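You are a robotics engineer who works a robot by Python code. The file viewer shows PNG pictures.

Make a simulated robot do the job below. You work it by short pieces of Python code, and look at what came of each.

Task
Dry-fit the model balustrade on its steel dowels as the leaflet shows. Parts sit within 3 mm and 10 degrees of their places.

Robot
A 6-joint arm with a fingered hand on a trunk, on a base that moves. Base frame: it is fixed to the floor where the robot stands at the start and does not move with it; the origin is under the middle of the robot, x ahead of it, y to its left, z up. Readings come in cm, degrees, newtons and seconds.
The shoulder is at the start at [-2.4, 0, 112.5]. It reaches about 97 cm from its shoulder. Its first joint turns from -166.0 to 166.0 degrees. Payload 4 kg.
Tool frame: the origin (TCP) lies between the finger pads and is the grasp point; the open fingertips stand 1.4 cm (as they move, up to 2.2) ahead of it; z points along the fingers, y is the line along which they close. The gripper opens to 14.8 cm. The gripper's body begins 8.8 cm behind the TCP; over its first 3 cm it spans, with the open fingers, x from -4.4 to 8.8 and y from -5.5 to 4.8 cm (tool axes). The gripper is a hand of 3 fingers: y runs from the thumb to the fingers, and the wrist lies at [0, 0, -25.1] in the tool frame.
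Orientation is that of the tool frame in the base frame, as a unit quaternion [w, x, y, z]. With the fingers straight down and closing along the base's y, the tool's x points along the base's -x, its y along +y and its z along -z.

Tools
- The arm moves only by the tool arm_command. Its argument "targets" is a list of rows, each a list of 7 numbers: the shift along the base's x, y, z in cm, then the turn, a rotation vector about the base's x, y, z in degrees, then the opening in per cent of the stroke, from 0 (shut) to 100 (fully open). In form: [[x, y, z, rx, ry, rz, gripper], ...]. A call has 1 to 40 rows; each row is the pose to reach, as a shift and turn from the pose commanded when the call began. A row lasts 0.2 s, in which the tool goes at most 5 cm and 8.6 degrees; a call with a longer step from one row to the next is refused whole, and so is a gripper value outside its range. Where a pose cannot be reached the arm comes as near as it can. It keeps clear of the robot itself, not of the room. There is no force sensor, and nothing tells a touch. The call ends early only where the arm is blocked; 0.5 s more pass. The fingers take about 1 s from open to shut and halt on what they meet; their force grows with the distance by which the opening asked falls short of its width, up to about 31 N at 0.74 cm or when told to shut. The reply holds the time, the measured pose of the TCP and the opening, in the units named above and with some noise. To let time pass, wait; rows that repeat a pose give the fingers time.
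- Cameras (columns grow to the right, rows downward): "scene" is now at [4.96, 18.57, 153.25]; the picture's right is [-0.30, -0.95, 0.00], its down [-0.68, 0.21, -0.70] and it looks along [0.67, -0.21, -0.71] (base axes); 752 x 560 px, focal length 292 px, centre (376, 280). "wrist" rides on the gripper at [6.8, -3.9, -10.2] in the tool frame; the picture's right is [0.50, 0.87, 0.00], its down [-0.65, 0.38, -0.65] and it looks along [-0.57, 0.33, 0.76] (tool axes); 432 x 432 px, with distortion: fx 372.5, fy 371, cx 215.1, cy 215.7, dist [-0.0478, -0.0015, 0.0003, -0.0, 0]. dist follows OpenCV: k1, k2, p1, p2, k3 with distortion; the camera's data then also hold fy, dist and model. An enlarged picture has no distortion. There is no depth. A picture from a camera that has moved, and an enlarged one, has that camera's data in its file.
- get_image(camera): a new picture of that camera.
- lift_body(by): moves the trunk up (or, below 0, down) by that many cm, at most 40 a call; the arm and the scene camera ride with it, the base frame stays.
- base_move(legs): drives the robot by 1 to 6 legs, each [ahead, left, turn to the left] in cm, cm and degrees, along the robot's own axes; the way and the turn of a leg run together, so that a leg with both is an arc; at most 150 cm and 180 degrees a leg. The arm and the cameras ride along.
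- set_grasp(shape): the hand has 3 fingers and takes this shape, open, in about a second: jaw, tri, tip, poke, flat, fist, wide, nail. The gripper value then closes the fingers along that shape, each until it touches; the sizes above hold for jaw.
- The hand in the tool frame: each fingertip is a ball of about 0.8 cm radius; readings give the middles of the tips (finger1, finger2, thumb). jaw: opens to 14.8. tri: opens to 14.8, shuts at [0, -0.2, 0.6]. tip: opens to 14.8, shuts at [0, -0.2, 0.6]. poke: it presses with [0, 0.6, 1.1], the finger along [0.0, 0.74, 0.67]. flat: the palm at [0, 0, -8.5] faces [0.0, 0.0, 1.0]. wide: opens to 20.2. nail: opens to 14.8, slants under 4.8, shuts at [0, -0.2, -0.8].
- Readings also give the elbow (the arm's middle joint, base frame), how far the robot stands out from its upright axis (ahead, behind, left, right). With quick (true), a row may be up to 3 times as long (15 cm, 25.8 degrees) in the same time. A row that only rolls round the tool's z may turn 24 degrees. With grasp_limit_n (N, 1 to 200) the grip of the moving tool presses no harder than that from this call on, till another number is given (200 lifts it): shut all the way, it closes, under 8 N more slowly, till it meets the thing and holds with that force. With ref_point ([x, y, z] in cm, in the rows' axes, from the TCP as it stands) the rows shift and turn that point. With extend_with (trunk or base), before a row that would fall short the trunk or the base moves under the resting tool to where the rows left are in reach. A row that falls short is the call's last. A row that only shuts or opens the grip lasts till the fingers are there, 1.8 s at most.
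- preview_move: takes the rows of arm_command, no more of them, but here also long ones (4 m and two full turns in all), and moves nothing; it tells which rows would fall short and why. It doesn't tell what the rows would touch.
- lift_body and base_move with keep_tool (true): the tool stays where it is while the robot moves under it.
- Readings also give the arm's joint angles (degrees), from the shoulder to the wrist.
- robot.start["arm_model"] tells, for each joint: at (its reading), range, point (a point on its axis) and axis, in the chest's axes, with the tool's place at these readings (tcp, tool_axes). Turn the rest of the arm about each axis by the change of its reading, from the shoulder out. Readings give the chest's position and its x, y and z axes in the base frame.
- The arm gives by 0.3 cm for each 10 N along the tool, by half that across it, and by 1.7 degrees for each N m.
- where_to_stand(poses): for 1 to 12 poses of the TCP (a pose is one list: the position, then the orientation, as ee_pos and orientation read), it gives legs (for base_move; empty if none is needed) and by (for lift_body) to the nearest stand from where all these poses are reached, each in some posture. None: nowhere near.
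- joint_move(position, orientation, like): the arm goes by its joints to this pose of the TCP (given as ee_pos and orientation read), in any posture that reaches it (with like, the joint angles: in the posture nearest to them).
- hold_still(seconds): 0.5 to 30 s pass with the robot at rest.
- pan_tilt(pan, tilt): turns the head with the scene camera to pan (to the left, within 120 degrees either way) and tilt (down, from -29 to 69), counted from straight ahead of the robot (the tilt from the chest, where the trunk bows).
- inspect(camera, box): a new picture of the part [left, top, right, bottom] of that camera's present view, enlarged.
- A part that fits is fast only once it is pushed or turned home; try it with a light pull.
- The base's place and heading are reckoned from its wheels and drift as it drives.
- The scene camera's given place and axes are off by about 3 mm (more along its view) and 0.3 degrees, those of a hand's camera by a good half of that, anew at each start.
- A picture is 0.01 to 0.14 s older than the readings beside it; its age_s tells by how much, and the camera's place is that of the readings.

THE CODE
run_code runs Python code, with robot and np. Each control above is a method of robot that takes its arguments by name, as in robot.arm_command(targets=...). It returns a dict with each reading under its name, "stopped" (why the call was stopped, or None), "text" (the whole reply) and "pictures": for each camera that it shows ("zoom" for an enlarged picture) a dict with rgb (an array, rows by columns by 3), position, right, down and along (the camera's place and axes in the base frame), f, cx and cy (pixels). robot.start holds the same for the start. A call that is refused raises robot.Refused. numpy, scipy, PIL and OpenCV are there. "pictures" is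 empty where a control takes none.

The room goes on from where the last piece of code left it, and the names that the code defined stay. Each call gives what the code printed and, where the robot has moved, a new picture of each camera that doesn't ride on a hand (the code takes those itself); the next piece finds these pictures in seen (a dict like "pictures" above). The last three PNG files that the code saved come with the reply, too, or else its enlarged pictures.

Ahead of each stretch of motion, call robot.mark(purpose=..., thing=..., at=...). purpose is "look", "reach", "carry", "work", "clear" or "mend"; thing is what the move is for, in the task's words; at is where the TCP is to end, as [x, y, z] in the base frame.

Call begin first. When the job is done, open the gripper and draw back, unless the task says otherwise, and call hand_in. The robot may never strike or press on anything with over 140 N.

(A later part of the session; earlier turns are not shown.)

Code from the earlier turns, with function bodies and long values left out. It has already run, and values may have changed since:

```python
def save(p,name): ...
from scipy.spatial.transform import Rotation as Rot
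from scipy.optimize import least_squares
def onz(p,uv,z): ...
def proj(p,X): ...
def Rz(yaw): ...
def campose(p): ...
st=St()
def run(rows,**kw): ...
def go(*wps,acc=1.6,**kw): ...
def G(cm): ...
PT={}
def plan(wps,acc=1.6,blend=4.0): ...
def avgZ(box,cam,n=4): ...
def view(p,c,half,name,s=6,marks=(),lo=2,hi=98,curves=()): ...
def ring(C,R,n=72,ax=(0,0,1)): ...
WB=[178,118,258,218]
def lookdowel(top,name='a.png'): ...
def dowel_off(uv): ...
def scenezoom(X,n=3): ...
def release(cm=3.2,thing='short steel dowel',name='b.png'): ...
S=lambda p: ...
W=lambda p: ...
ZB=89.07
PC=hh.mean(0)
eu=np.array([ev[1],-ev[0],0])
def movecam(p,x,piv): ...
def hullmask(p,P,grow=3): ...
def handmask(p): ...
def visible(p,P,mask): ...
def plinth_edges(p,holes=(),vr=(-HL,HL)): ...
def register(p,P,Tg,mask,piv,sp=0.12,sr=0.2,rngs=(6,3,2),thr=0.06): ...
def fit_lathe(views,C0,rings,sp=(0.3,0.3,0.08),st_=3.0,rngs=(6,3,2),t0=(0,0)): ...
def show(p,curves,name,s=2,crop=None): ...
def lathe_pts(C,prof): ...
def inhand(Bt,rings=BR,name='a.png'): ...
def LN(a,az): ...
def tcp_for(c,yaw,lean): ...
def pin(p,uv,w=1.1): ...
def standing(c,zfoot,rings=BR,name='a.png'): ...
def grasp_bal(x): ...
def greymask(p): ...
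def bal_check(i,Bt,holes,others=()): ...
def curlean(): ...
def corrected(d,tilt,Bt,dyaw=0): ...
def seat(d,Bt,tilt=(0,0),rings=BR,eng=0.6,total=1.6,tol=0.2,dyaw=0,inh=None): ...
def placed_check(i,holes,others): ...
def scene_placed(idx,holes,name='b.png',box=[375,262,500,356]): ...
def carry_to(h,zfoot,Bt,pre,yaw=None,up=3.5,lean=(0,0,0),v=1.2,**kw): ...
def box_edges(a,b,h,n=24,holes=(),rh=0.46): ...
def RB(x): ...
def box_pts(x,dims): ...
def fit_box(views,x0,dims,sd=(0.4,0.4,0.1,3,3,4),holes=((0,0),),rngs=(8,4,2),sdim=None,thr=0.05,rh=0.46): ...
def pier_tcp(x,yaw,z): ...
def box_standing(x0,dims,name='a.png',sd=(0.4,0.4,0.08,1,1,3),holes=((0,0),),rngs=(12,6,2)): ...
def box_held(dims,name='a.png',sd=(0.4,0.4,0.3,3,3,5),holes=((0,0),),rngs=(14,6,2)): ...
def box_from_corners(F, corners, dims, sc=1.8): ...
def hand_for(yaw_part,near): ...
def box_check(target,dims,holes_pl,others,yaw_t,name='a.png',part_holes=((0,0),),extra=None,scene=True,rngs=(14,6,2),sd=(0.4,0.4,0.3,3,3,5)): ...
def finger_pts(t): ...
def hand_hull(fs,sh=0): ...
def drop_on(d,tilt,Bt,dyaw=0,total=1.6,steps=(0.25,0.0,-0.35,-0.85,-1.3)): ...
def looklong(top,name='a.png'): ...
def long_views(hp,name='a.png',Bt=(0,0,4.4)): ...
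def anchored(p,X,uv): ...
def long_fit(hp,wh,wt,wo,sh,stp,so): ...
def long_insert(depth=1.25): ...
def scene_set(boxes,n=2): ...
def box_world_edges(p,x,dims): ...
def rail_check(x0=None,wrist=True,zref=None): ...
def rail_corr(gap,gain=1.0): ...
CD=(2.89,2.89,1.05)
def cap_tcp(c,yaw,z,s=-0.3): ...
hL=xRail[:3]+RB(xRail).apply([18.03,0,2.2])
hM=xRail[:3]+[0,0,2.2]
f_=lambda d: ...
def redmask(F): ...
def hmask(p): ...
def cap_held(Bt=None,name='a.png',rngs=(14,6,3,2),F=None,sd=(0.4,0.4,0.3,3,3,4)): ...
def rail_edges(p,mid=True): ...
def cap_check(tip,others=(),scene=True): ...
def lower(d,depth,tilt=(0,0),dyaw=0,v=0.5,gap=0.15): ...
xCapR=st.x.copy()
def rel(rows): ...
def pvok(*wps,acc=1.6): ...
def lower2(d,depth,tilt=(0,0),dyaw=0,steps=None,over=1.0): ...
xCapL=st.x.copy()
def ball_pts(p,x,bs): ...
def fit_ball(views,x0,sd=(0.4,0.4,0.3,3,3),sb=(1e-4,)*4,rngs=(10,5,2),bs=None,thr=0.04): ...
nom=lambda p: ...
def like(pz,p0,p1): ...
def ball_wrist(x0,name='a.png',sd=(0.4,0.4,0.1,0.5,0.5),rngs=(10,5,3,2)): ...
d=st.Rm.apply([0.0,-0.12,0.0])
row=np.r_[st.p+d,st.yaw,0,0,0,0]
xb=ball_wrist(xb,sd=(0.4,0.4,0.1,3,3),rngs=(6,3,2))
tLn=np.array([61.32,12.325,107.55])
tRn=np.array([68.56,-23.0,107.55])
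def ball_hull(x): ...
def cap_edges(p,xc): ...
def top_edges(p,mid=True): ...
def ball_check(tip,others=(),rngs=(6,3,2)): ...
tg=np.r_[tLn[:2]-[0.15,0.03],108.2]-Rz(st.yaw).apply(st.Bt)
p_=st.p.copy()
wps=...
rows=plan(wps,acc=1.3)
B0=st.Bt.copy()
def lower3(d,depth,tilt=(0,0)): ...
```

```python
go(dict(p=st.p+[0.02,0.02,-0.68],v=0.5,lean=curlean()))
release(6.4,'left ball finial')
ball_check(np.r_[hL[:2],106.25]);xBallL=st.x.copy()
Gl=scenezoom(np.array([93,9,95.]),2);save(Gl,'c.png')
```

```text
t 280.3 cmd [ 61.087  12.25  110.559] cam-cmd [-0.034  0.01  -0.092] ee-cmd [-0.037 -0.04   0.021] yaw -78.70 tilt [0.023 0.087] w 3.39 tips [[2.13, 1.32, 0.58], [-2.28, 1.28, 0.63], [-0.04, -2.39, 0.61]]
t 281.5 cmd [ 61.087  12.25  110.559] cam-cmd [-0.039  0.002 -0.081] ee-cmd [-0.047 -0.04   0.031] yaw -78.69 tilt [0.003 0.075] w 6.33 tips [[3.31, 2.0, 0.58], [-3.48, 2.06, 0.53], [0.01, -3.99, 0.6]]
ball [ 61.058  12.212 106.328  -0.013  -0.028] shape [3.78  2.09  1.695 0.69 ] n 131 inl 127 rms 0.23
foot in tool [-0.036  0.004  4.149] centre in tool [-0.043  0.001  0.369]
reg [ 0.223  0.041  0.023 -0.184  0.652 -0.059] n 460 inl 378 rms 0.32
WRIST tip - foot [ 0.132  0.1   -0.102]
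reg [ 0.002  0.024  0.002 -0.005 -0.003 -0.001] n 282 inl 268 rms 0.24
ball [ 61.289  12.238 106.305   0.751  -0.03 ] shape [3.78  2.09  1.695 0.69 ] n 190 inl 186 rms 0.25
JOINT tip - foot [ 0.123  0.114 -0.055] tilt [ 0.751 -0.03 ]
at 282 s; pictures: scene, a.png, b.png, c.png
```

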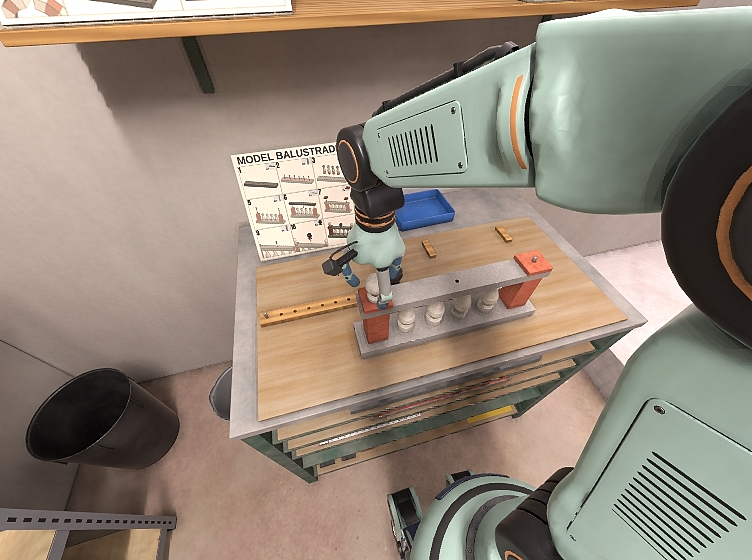

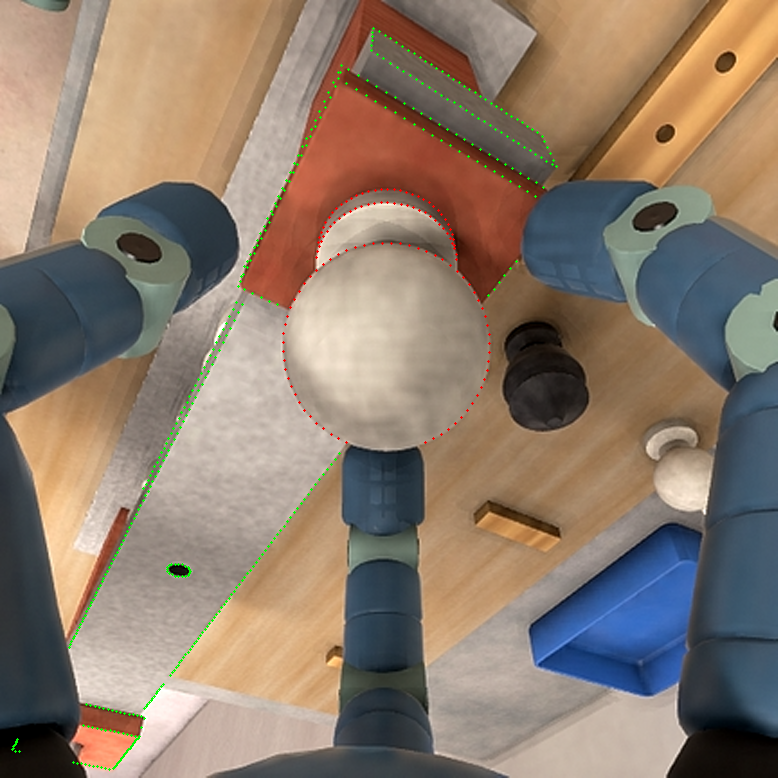

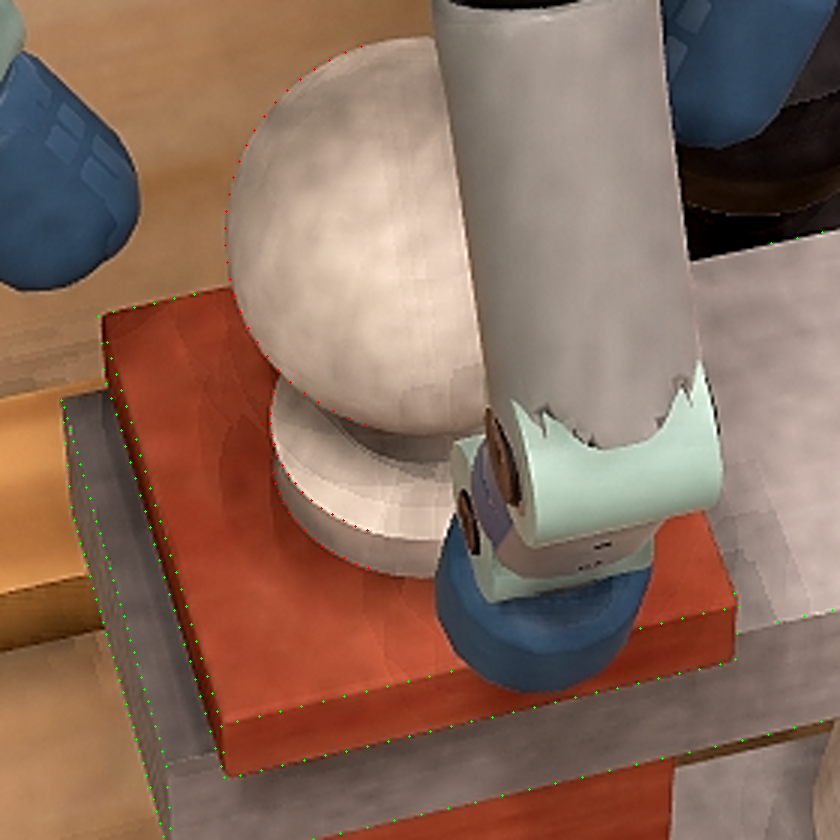

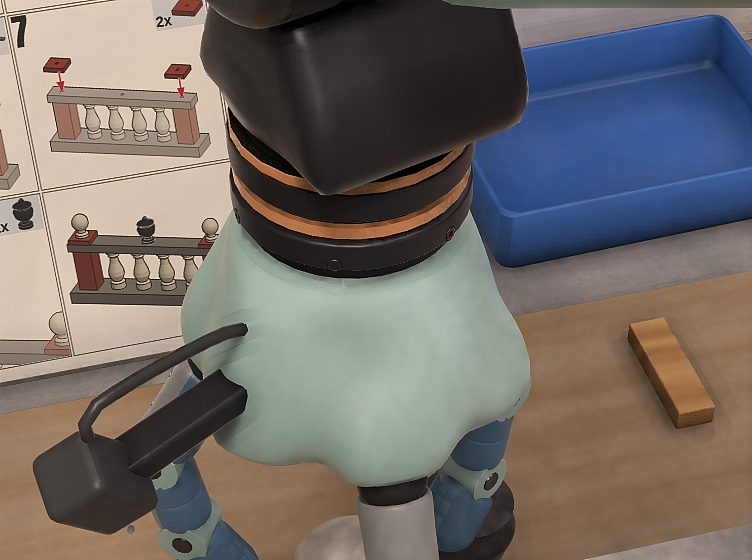

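```python
fs0=S(seen['scene'])
BL_=onz(fs0,(259,261),88.4);BR_=onz(fs0,(391,232),88.4);print(BL_,BR_)
e1=(BR_-BL_);wL=np.linalg.norm(e1);e1/=wL;nL=np.array([-e1[1],e1[0],0])
def f(x):
    up=nL*np.sin(x[0])+np.array([0,0,np.cos(x[0])])
    return np.r_[proj(fs0,BL_+up*x[1])-(232,153),proj(fs0,BR_+up*x[1])-(381,138)]
s=least_squares(f,[0.3,30]);print(np.degrees(s.x[0]),s.x[1],s.fun,wL,nL);lnL=s.x[0];upL=nL*np.sin(lnL)+np.array([0,0,np.cos(lnL)]);print(BR_+upL*s.x[1])
NL=np.cross(upL,e1);NL*=-np.sign(NL[0]);print('normal',NL)
def hand_cloud(p,yaw,opening,lean=(0,0,0)):
    r_=opening/2+0.8;P=[]
    for t in ([r_*.866,r_*.5,.6],[-r_*.866,r_*.5,.6],[0,-r_,.6]): P+=finger_pts(t)
    P+=[ring([0,0,-8.8],5.5,24),ring([0,0,-16],4.8,24),ring([0,0,-25],7,24),ring([0,0,-32],7,24),ring([7.3,-4.2,-9],2.2,12),ring([7.3,-4.2,-12],2.2,12)]
    return np.array(p)+(Rot.from_rotvec(lean,degrees=True)*Rz(yaw)).apply(np.vstack(P))
bB=np.array([91.87,7.08,ZB])
for yaw in (-60,-80,-100,-120,-140,-200):
    P=hand_cloud([bB[0],bB[1],93.3],yaw,6.4);a=(P-BR_)@e1;h=(P-BR_)@upL;dn=(P-BR_)@NL
    dist=np.sqrt(np.maximum(a,0)**2+np.maximum(h-s.x[1],0)**2+np.maximum(dn,0)**2);print(yaw,dist.min().round(2),P[dist.argmin()].round(1))
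for ln in (0,3,5):
    l=LN(ln,10);tg=tcp_for([bB[0],bB[1],92.75],-80,l)
    wps=[dict(p=st.p+[0,0,4.8],v=2.5,b=1.2),dict(p=(70,10.8,115.3),b=4),dict(p=(88,7.8,102),b=4,lean=l,yaw=-80),dict(p=tg+[-0.2,0,5],b=3,lean=l),dict(p=tg,v=1.8,lean=l)]
    pvok(*wps)
```

```text
[90.672 45.996 88.4  ] [101.116   4.445  88.4  ]
31.28168668538276 29.521364393277857 [-5.385  4.711 -4.383 -2.613] 42.843541111798885 [0.97  0.244 0.   ]
[115.983   8.182 113.63 ]
normal [-0.829 -0.208  0.519]
-60 5.24 [96.7  5.8 91.9]
-80 5.75 [94.7 11.2 91.9]
-100 4.98 [95.9 10.  91.9]
-120 4.63 [99.5 10.  97. ]
-140 4.6 [99.6  9.7 97. ]
-200 5.28 [102.3   8.9 102.3]
14 every row is in reach
14 every row is in reach
14 every row is in reach
at 282 s; pictures: scene
```

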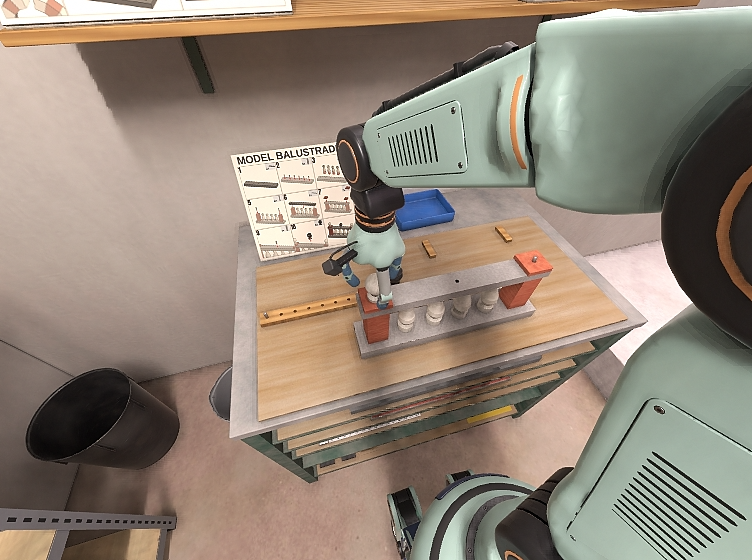

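```python
tg=np.array([bB[0]-0.05,bB[1],93.35])
wps=[dict(p=st.p+[0,0,4.8],v=2.5,b=1.2),dict(p=(70,10.8,115.3),b=4),dict(p=(90.5,7.3,101.5),b=4,yaw=-80),dict(p=tg+[0,0,4.5],b=2.5),dict(p=tg,v=1.8)]
assert pvok(*wps);print(plan(wps)[:,:4].round(1))
robot.mark(purpose='reach',thing='second ball finial',at=[float(v) for v in tg])
go(*wps)
xb=ball_wrist(np.r_[bB,0,0],rngs=(14,8,4,2))
```

```text
14 every row is in reach
[[ 61.1  12.2 111.4 -78.6]
 [ 61.1  12.2 113.6 -78.6]
 [ 62.7  12.  115.3 -78.6]
 [ 66.9  11.3 115.3 -78.6]
 [ 71.1  10.6 114.3 -78.7]
 [ 74.9  10.  112.  -79. ]
 [ 78.5   9.3 109.6 -79.2]
 [ 82.2   8.7 107.1 -79.4]
 [ 85.8   8.1 104.7 -79.7]
 [ 89.3   7.5 102.1 -79.9]
 [ 91.5   7.1  98.6 -80. ]
 [ 91.8   7.1  96.  -80. ]
 [ 91.8   7.1  94.2 -80. ]
 [ 91.8   7.1  93.4 -80. ]]
t 284.8 cmd [91.82  7.08 93.35] cam-cmd [0.029 0.053 0.008] ee-cmd [ 0.01  0.08 -0.03] yaw -79.71 tilt [ 0.134 -0.097] w 6.34 tips [[3.31, 2.0, 0.58], [-3.48, 2.06, 0.53], [0.01, -3.99, 0.6]]
ball [91.681  7.026 89.057 -0.127  0.035] shape [3.78  2.09  1.695 0.69 ] n 132 inl 121 rms 0.25
foot in tool [-0.083 -0.176  4.301] centre in tool [-0.072 -0.191  0.521]
at 285 s; pictures: scene, a.png
```

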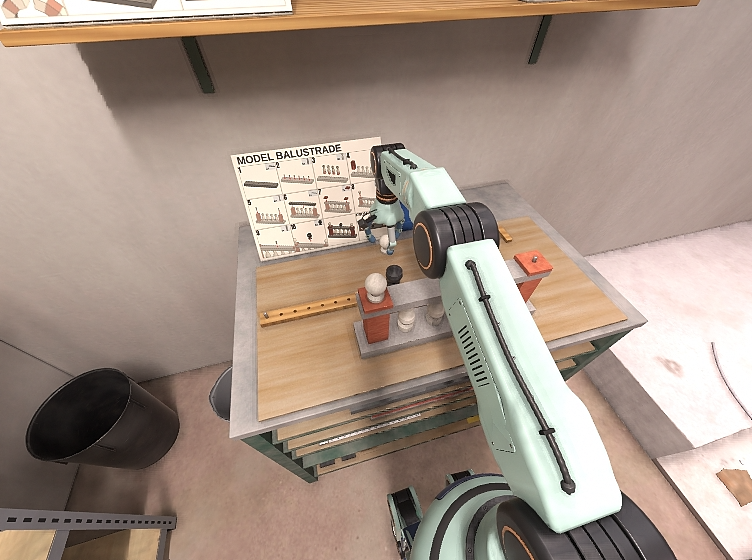

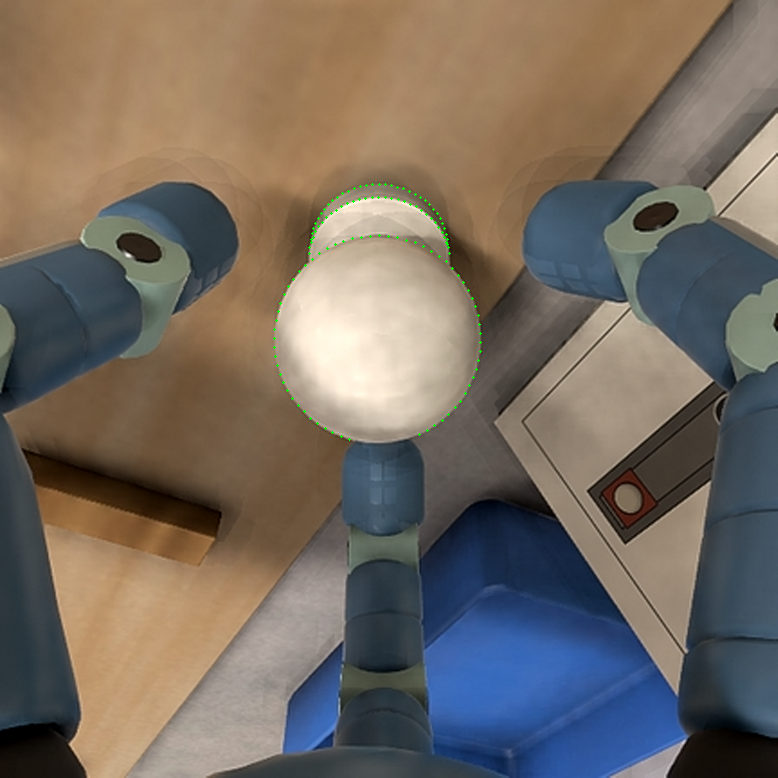

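```python
d=st.Rm.apply([-0.07,-0.17,-0.08])
row=np.r_[st.p+d,st.yaw,0,0,0,0]
r=run(np.array([row]*6),grasp_limit_n=7.5)
xb=ball_wrist(xb,sd=(0.4,0.4,0.1,3,3),rngs=(8,4,2),name='c.png')
assert 3.0<r['width']<3.9 and np.hypot(*xb[3:5])<3
tg=np.r_[tRn[:2]-[0.03,-0.03],108.1]-Rz(st.yaw).apply(st.Bt);p_=st.p.copy()
wps=[dict(p=p_+[0,0,2.5],v=1.5,b=1),dict(p=(89.5,4,101),b=3,v=4),dict(p=(75,-15.5,113.8),b=4.5,v=4),dict(p=tg+[0,0,1.4],b=1.2,v=3.5),dict(p=tg,v=1.0)]
assert pvok(*wps,acc=1.3)
rows=plan(wps,acc=1.3);print(np.c_[rows[:,:3],(rows[:,:3]-np.r_[PC[:2],0])@eu].round(1))
robot.mark(purpose='carry',thing='second ball finial',at=[float(tg[0]),float(tg[1]),110.6])
go(*wps,acc=1.3)
ball_check(tRn,others=[ball_hull(xBallL)])
```

```text
t 286.4 cmd [91.665  6.981 93.43 ] cam-cmd [ 0.095 -0.044  0.012] ee-cmd [ 0.105 -0.011 -0.2  ] yaw -79.65 tilt [ 0.055 -0.031] w 3.68 tips [[2.41, 1.42, 0.61], [-2.3, 1.3, 0.62], [0.01, -2.56, 0.61]]
ball [91.792  6.93  89.151  0.036  0.599] shape [3.78  2.09  1.695 0.69 ] n 113 inl 102 rms 0.26
foot in tool [-0.015  0.034  4.291] centre in tool [0.026 0.041 0.512]
16 every row is in reach
[[ 91.7   7.   94.1  28.7]
 [ 91.6   6.9  95.6  28.7]
 [ 90.9   5.9  97.8  27.7]
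 [ 89.5   4.  100.5  26. ]
 [ 87.6   1.5 102.7  23.6]
 [ 85.6  -1.3 104.5  21.1]
 [ 83.5  -4.  106.3  18.6]
 [ 81.5  -6.7 108.   16.1]
 [ 79.5  -9.5 109.8  13.6]
 [ 77.5 -12.2 111.6  11. ]
 [ 75.3 -14.9 113.1   8.4]
 [ 73.1 -17.6 113.7   5.7]
 [ 70.9 -20.2 113.8   3.1]
 [ 69.2 -22.2 113.8   1. ]
 [ 68.5 -23.  113.    0.2]
 [ 68.5 -23.  112.4   0.2]]
t 290.0 cmd [ 68.494 -22.962 112.391] cam-cmd [ 0.1   -0.121 -0.223] ee-cmd [ 0.036 -0.118 -0.121] yaw -79.69 tilt [ 0.063 -0.059] w 3.64 tips [[2.28, 1.3, 0.57], [-2.3, 1.3, 0.62], [0.01, -2.56, 0.61]]
ball [ 68.566 -23.094 107.874   1.655   0.011] shape [3.78  2.09  1.695 0.69 ] n 116 inl 102 rms 0.22
foot in tool [-0.011 -0.026  4.295] centre in tool [-0.026  0.078  0.516]
reg [ 0.198  0.008 -0.034 -0.047 -0.004 -0.081] n 92 inl 89 rms 0.25
WRIST tip - foot [-0.203  0.087 -0.29 ]
reg [-0.006  0.014 -0.022  0.002  0.008 -0.08 ] n 235 inl 230 rms 0.24
ball [ 68.719 -23.058 107.962   1.711  -0.134] shape [3.78  2.09  1.695 0.69 ] n 207 inl 188 rms 0.38
JOINT tip - foot [-0.159  0.058 -0.412] tilt [ 1.711 -0.134]
at 290 s; pictures: scene, c.png, a.png, b.png
```

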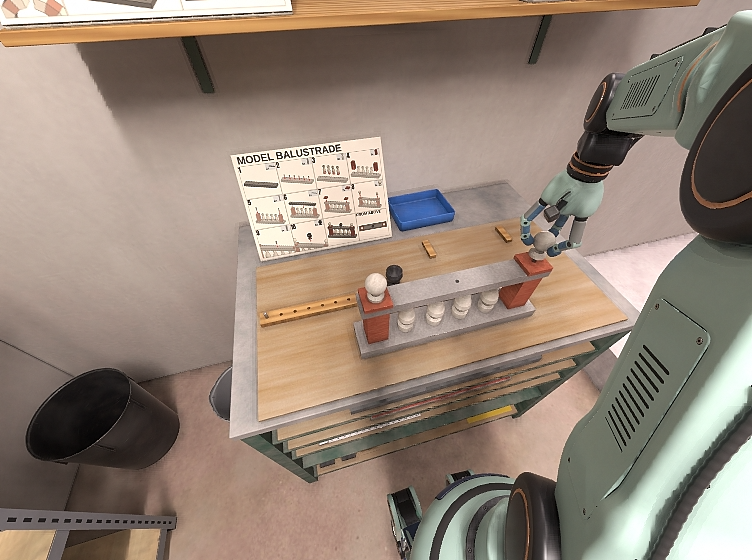

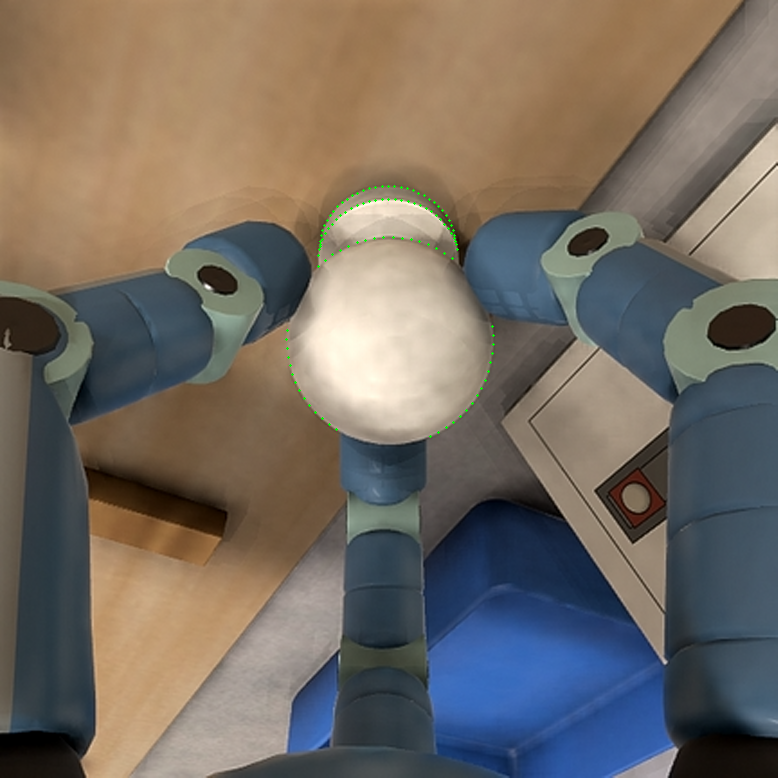

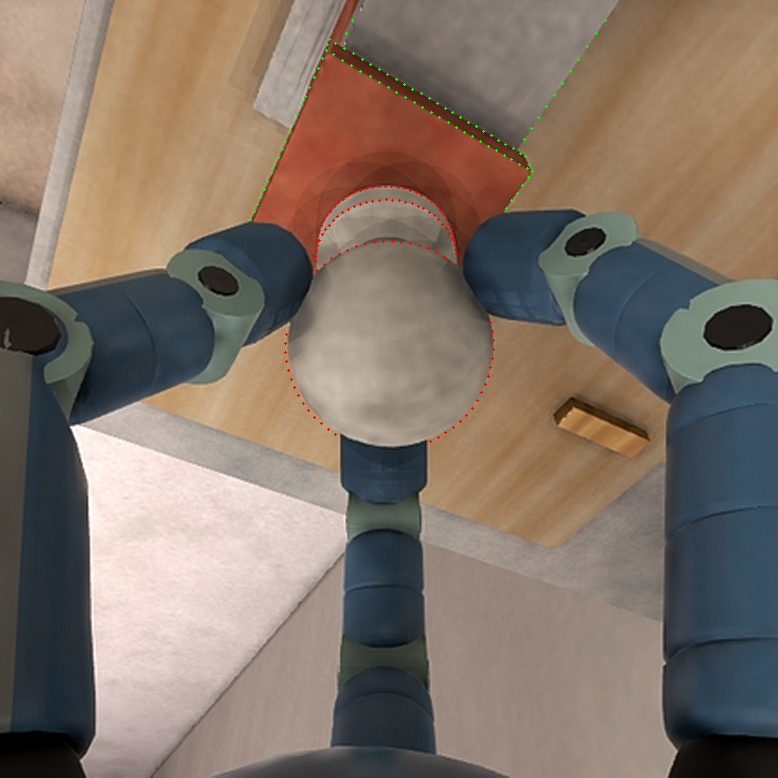

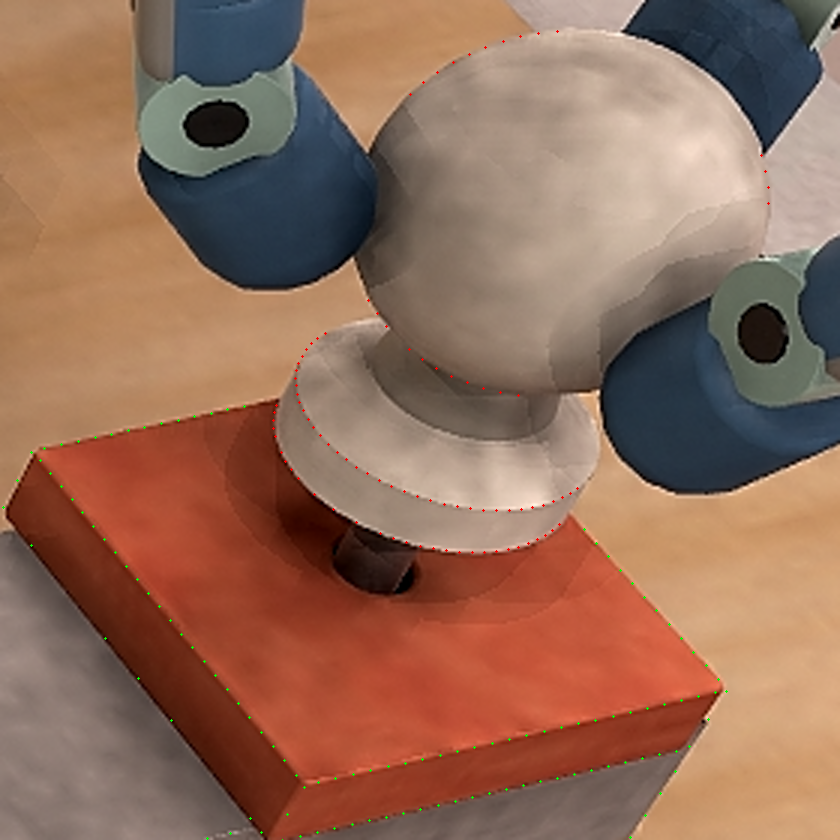

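```python
B0=st.Bt.copy()
lower3(np.array([-0.17,0.07,-0.36]),0.6)
ball_check(tRn,others=[ball_hull(xBallL)]);print('slip',st.Bt-B0)
```

```text
t 291.2 cmd [ 68.324 -22.892 111.431] cam-cmd [ 0.007 -0.099 -0.162] ee-cmd [-0.074 -0.058 -0.131] yaw -79.69 tilt [ 0.083 -0.126] w 3.64 tips [[2.29, 1.4, 0.59], [-2.3, 1.3, 0.62], [0.01, -2.56, 0.61]]
ball [ 68.316 -22.974 106.989   1.509  -0.577] shape [3.78  2.09  1.695 0.69 ] n 116 inl 104 rms 0.22
foot in tool [ 0.008 -0.007  4.281] centre in tool [-0.038  0.08   0.502]
reg [ 0.318 -0.002 -0.076 -1.07   2.06  -0.956] n 113 inl 96 rms 0.29
WRIST tip - foot [-0.074 -0.024  0.637]
reg [-0.014  0.015 -0.013  0.004  0.006 -0.066] n 233 inl 228 rms 0.24
ball [ 68.623 -23.01  106.841   4.002  -0.25 ] shape [3.78  2.09  1.695 0.69 ] n 214 inl 158 rms 0.46
JOINT tip - foot [-0.063  0.01   0.709] tilt [ 4.002 -0.25 ]
slip [ 0.02   0.019 -0.014]
at 291 s; pictures: scene, a.png, b.png
```

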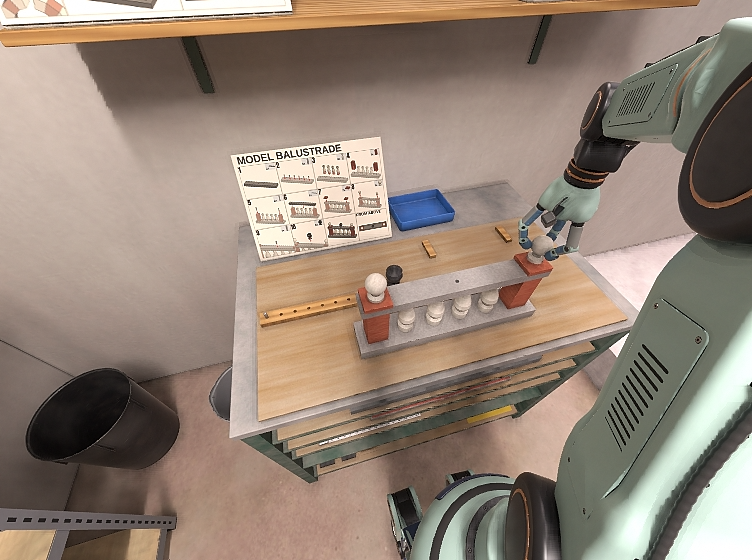

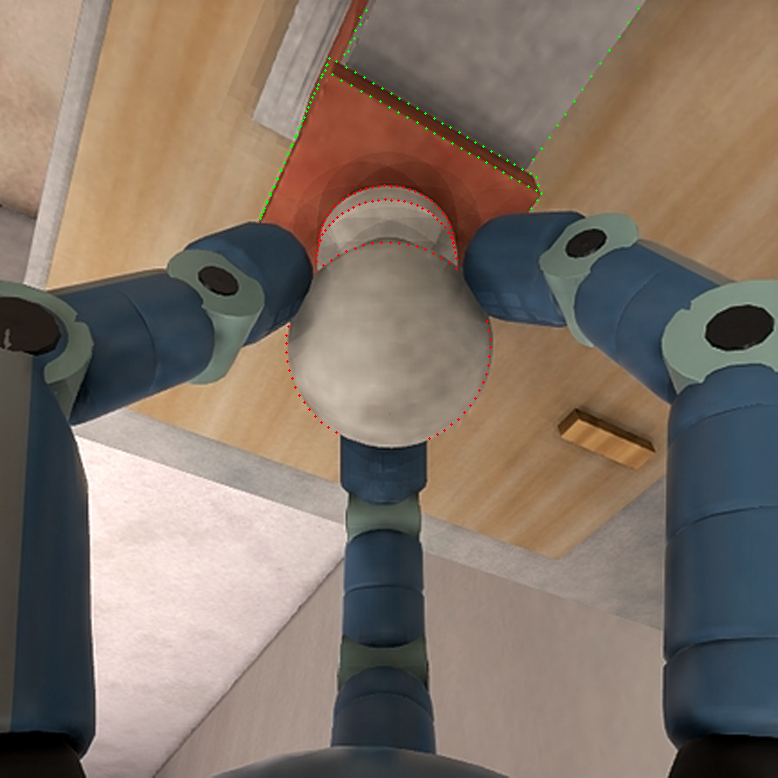

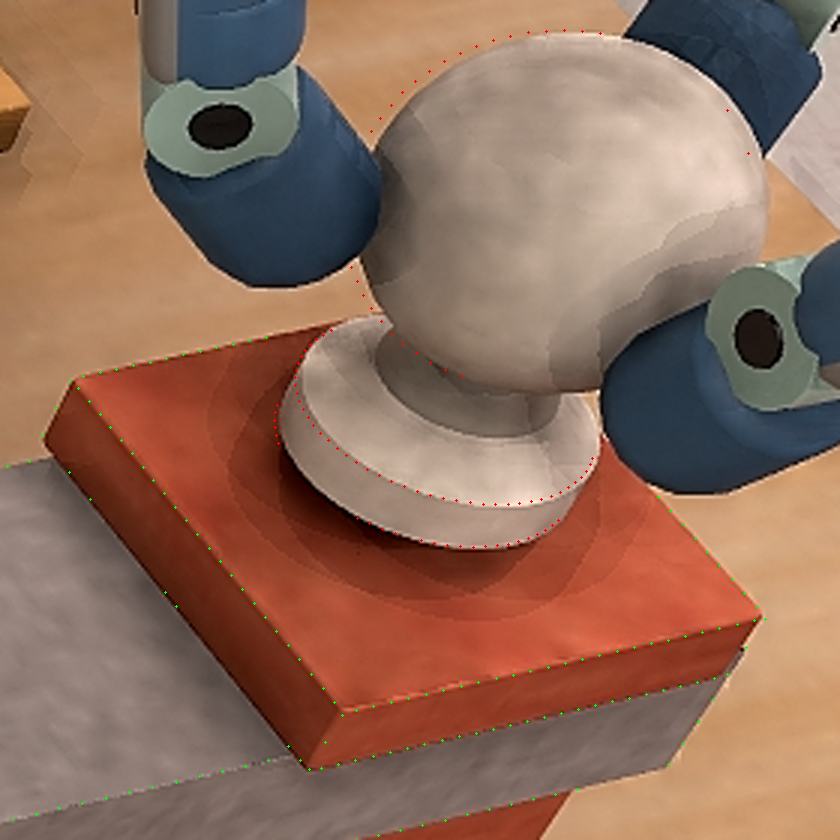

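```python
go(dict(p=st.p+[-0.02,0.0,-0.72],v=0.5,lean=curlean()))
release(6.4,'second ball finial')
def ball_scene(x0,others=(),name='b.png'):
    Gs=scenezoom(x0[:3]+[0,0,1.5]);fs=S(Gs);ms=greymask(Gs)
    if np.linalg.norm(st.pm-x0[:3])<14: ms=ms|hand_hull(fs)
    m3=ms|hullmask(fs,ball_hull(x0),6)
    for o in others: m3|=hullmask(fs,o,5)
    P,Tg=top_edges(fs);fs2,c3=register(fs,P,Tg,m3,x0[:3],sp=0.08,sr=0.03,rngs=(4,2))
    x,c2=fit_ball([(fs2,ms)],x0,sd=(0.3,0.3,0.02,2,2),rngs=(5,3,2))
    u=proj(fs2,x[:3]).astype(int);show(Gs,[c3,c2[0]],name,s=3,crop=(max(0,u[0]-140),max(0,u[1]-150),u[0]+140,u[1]+130));return x[:5]
xBallR=ball_scene(np.r_[68.5,-23.0,106.27,0,0])
ball_wrist(xBallR,sd=(0.3,0.3,0.3,3,3))
```

```text
t 291.8 cmd [ 68.304 -22.892 110.711] cam-cmd [-0.038  0.126 -0.057] ee-cmd [-0.074 -0.078 -0.021] yaw -79.66 tilt [ 0.074 -0.084] w 3.69 tips [[2.29, 1.4, 0.59], [-2.3, 1.3, 0.62], [0.01, -2.56, 0.61]]
t 293.0 cmd [ 68.304 -22.892 110.711] cam-cmd [-0.04   0.125 -0.057] ee-cmd [-0.074 -0.088 -0.021] yaw -79.66 tilt [ 0.08  -0.079] w 6.29 tips [[3.43, 1.98, 0.62], [-3.4, 1.97, 0.58], [0.07, -3.98, 0.63]]
reg [-0.028  0.018 -0.011  0.002  0.006 -0.07 ] n 214 inl 209 rms 0.24
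ball [ 68.52  -23.001 106.279   0.489  -0.43 ] shape [3.78  2.09  1.695 0.69 ] n 133 inl 133 rms 0.21
ball [ 68.28  -22.754 106.352  -0.149   0.091] shape [3.78  2.09  1.695 0.69 ] n 132 inl 124 rms 0.25
foot in tool [0.003 0.024 4.303] centre in tool [0.017 0.011 0.523]
at 293 s; pictures: scene, b.png, a.png
```

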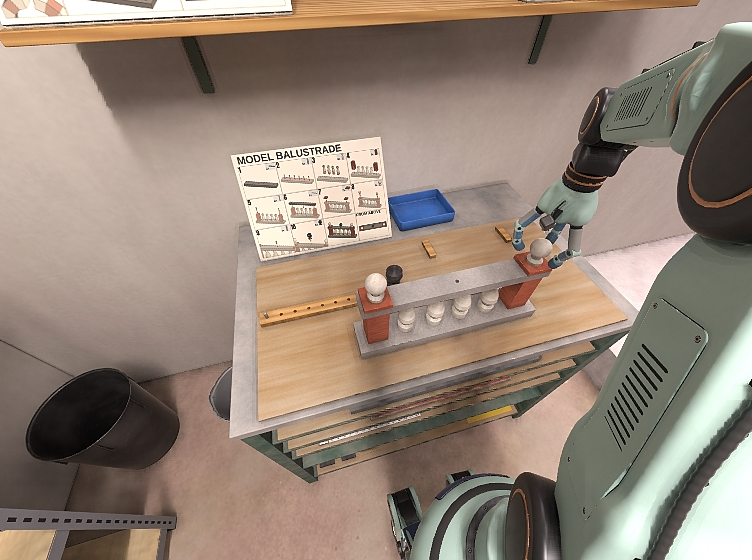

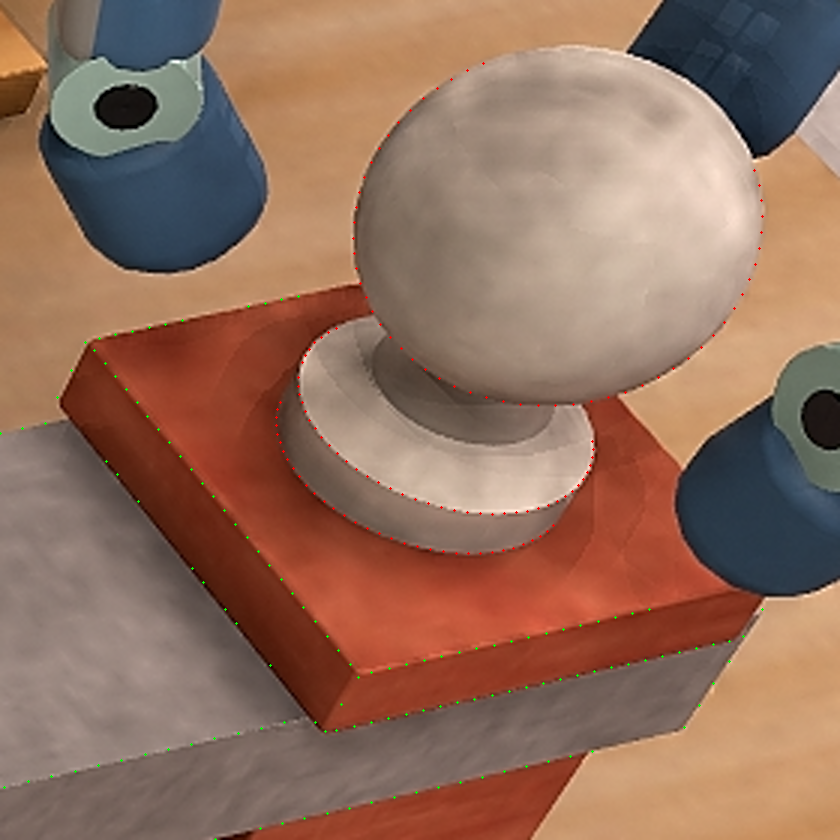

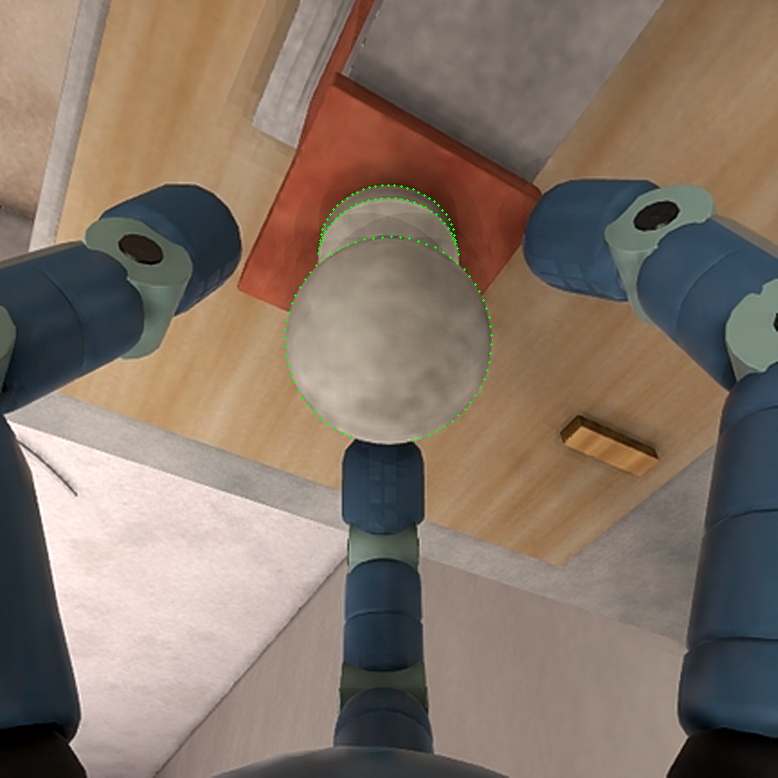

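```python
d0=PT['d0'];print(d0)
Gd=scenezoom(d0,4);fs=S(Gd);view(Gd,proj(fs,d0),70,'a.png',s=6,lo=0.2,hi=99.8,curves=[proj(fs,ring(d0,0.27,16)),proj(fs,ring(np.r_[d0[:2],90.5],0.45,16))])
Gu=scenezoom(np.array([78.7,6.2,93]),6);fs=S(Gu);view(Gu,proj(fs,[78.7,6.2,93]),110,'b.png',s=4,lo=0.1,hi=60)
Gm=scenezoom(hM,4);fs=S(Gm);view(Gm,proj(fs,hM),70,'c.png',s=6,lo=0.2,hi=99.8,curves=[proj(fs,ring(hM,0.48,16))])
```

```text
[68.676 39.287 92.239]
at 293 s; pictures: a.png, b.png, c.png
```

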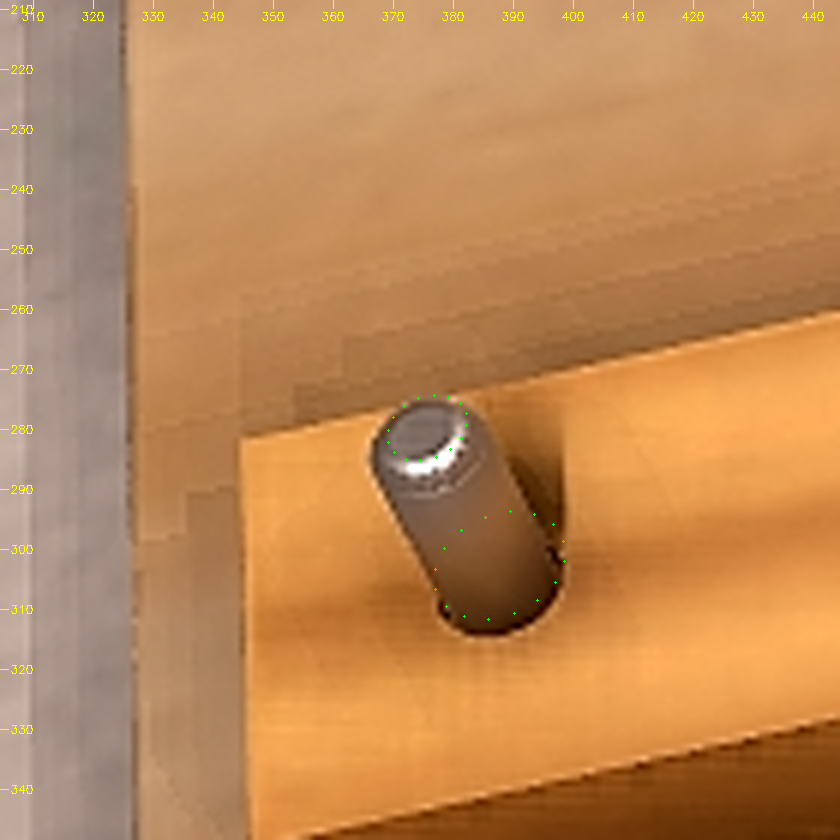

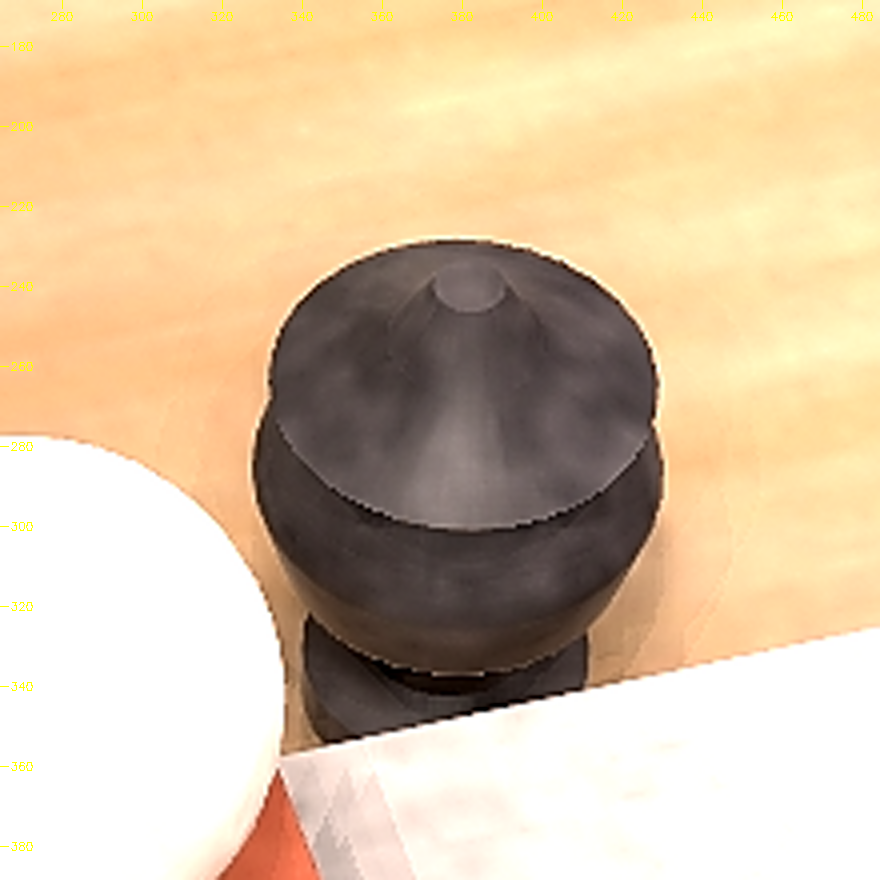

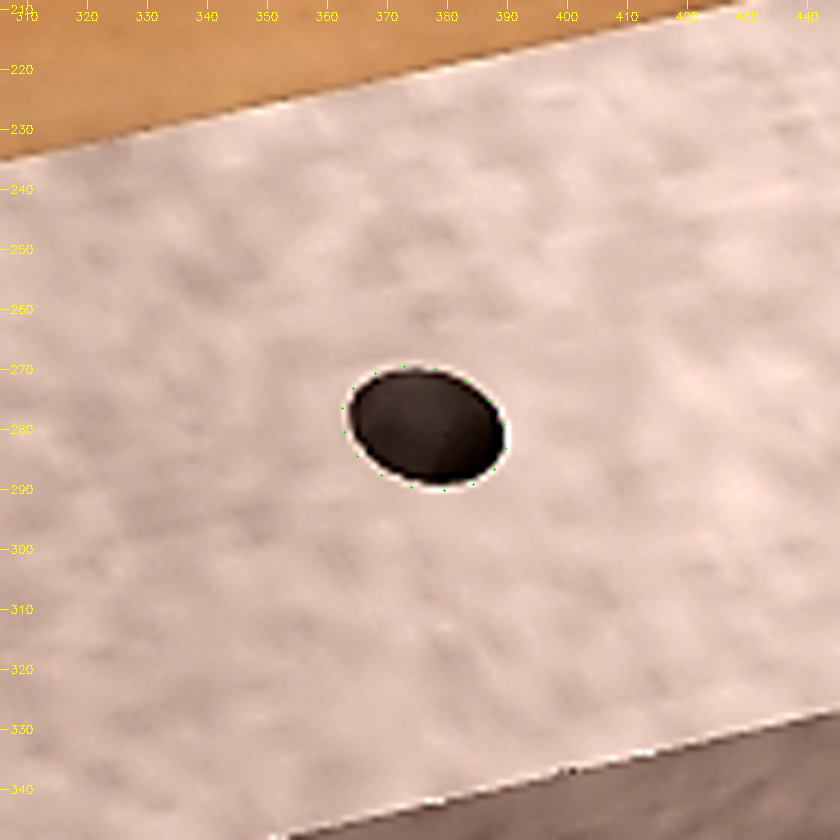

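```python
tg=np.array([d0[0]-0.05,d0[1]+0.02,92.27])
wps=[dict(p=st.p+[0,0,4.8],v=2.5,b=1.2),dict(p=(69.5,-14,115.5),b=2),dict(p=(70.5,19,115.3),g=G(3.2),b=6),dict(p=tg+[0,0,7],b=3),dict(p=tg,v=1.6)]
assert pvok(*wps);print(plan(wps)[:,:5].round(1))
robot.mark(purpose='reach',thing='short steel dowel',at=[float(v) for v in tg])
go(*wps)
lookdowel(d0[2])
```

```text
22 every row is in reach
[[ 68.3 -22.9 111.6 -80.   43.2]
 [ 68.3 -22.9 113.8 -80.   43.2]
 [ 68.5 -21.1 115.5 -80.   43.2]
 [ 69.1 -16.8 115.5 -80.   43.2]
 [ 69.5 -12.4 115.5 -80.   42.2]
 [ 69.7  -7.9 115.5 -80.   39.2]
 [ 69.8  -3.4 115.4 -80.   36.3]
 [ 70.    1.1 115.4 -80.   33.4]
 [ 70.1   5.6 115.4 -80.   30.4]
 [ 70.2  10.1 115.4 -80.   27.5]
 [ 70.4  14.6 115.3 -80.   24.6]
 [ 70.3  18.9 114.3 -80.   22.5]
 [ 70.1  22.9 112.2 -80.   21.7]
 [ 69.8  26.4 109.4 -80.   21.6]
 [ 69.5  29.9 106.7 -80.   21.6]
 [ 69.2  33.4 103.9 -80.   21.6]
 [ 68.8  37.  101.1 -80.   21.6]
 [ 68.7  39.   98.4 -80.   21.6]
 [ 68.6  39.3  96.3 -80.   21.6]
 [ 68.6  39.3  94.7 -80.   21.6]
 [ 68.6  39.3  93.1 -80.   21.6]
 [ 68.6  39.3  92.3 -80.   21.6]]
t 297.8 cmd [68.626 39.307 92.27 ] cam-cmd [0.134 0.109 0.03 ] ee-cmd [ 0.064  0.123 -0.06 ] yaw -79.81 tilt [0.128 0.111] w 3.31 tips [[2.02, 1.19, 0.63], [-2.11, 1.21, 0.62], [0.05, -2.32, 0.54]]
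at 298 s; pictures: scene, a.png
```

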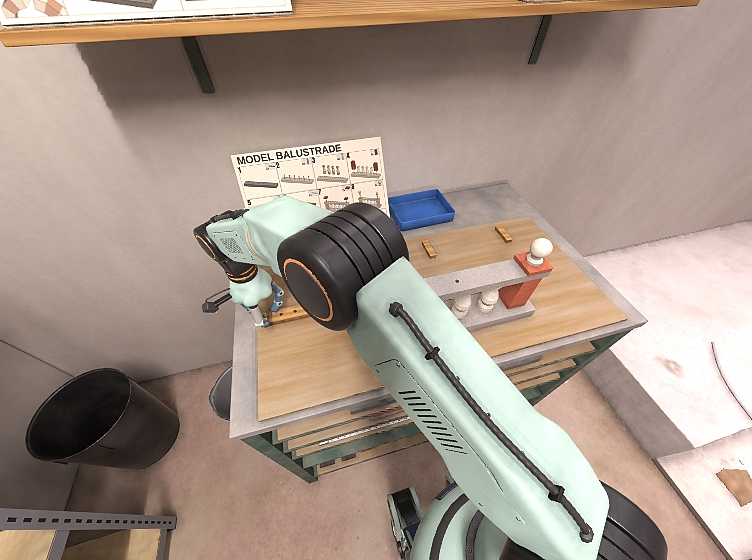

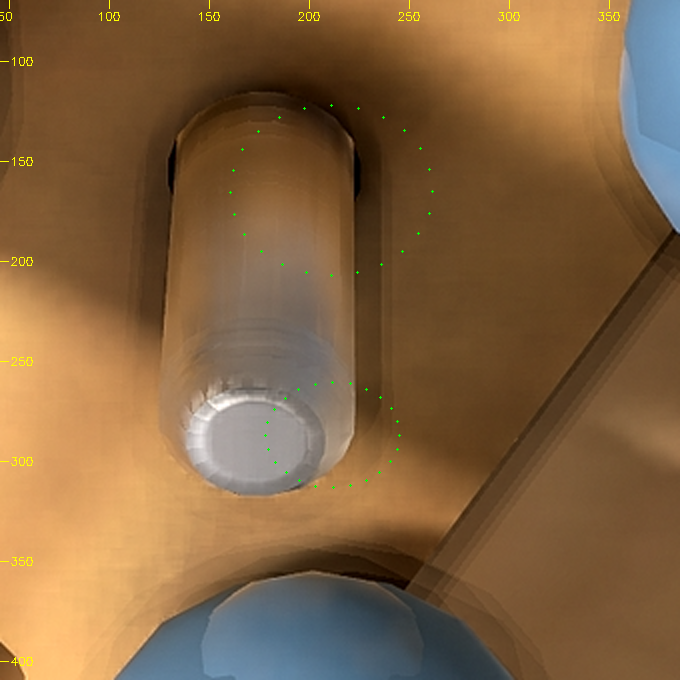

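```python
o=dowel_off((173.5,289));print(o)
row=np.r_[st.p+[o[0],o[1],0],st.yaw,0,0,0,0]
r=run(np.array([row]*9),grasp_limit_n=7.5)
st.F=avgZ(WB,'wrist',2);view(st.F,(216,216),216,'a.png',s=2,lo=0.2,hi=99.8);print(WB)
```

```text
[-0.228 -0.211  0.   ]
t 299.8 cmd [68.398 39.096 92.27 ] cam-cmd [ 0.113  0.059 -0.057] ee-cmd [-0.058  0.004 -0.11 ] yaw -79.73 tilt [ 0.058 -0.118] w 0.53 tips [[0.82, 0.53, 0.64], [-0.76, 0.4, 0.55], [-0.01, -1.02, 0.5]]
[178, 118, 258, 218]
at 300 s; pictures: scene, a.png
```

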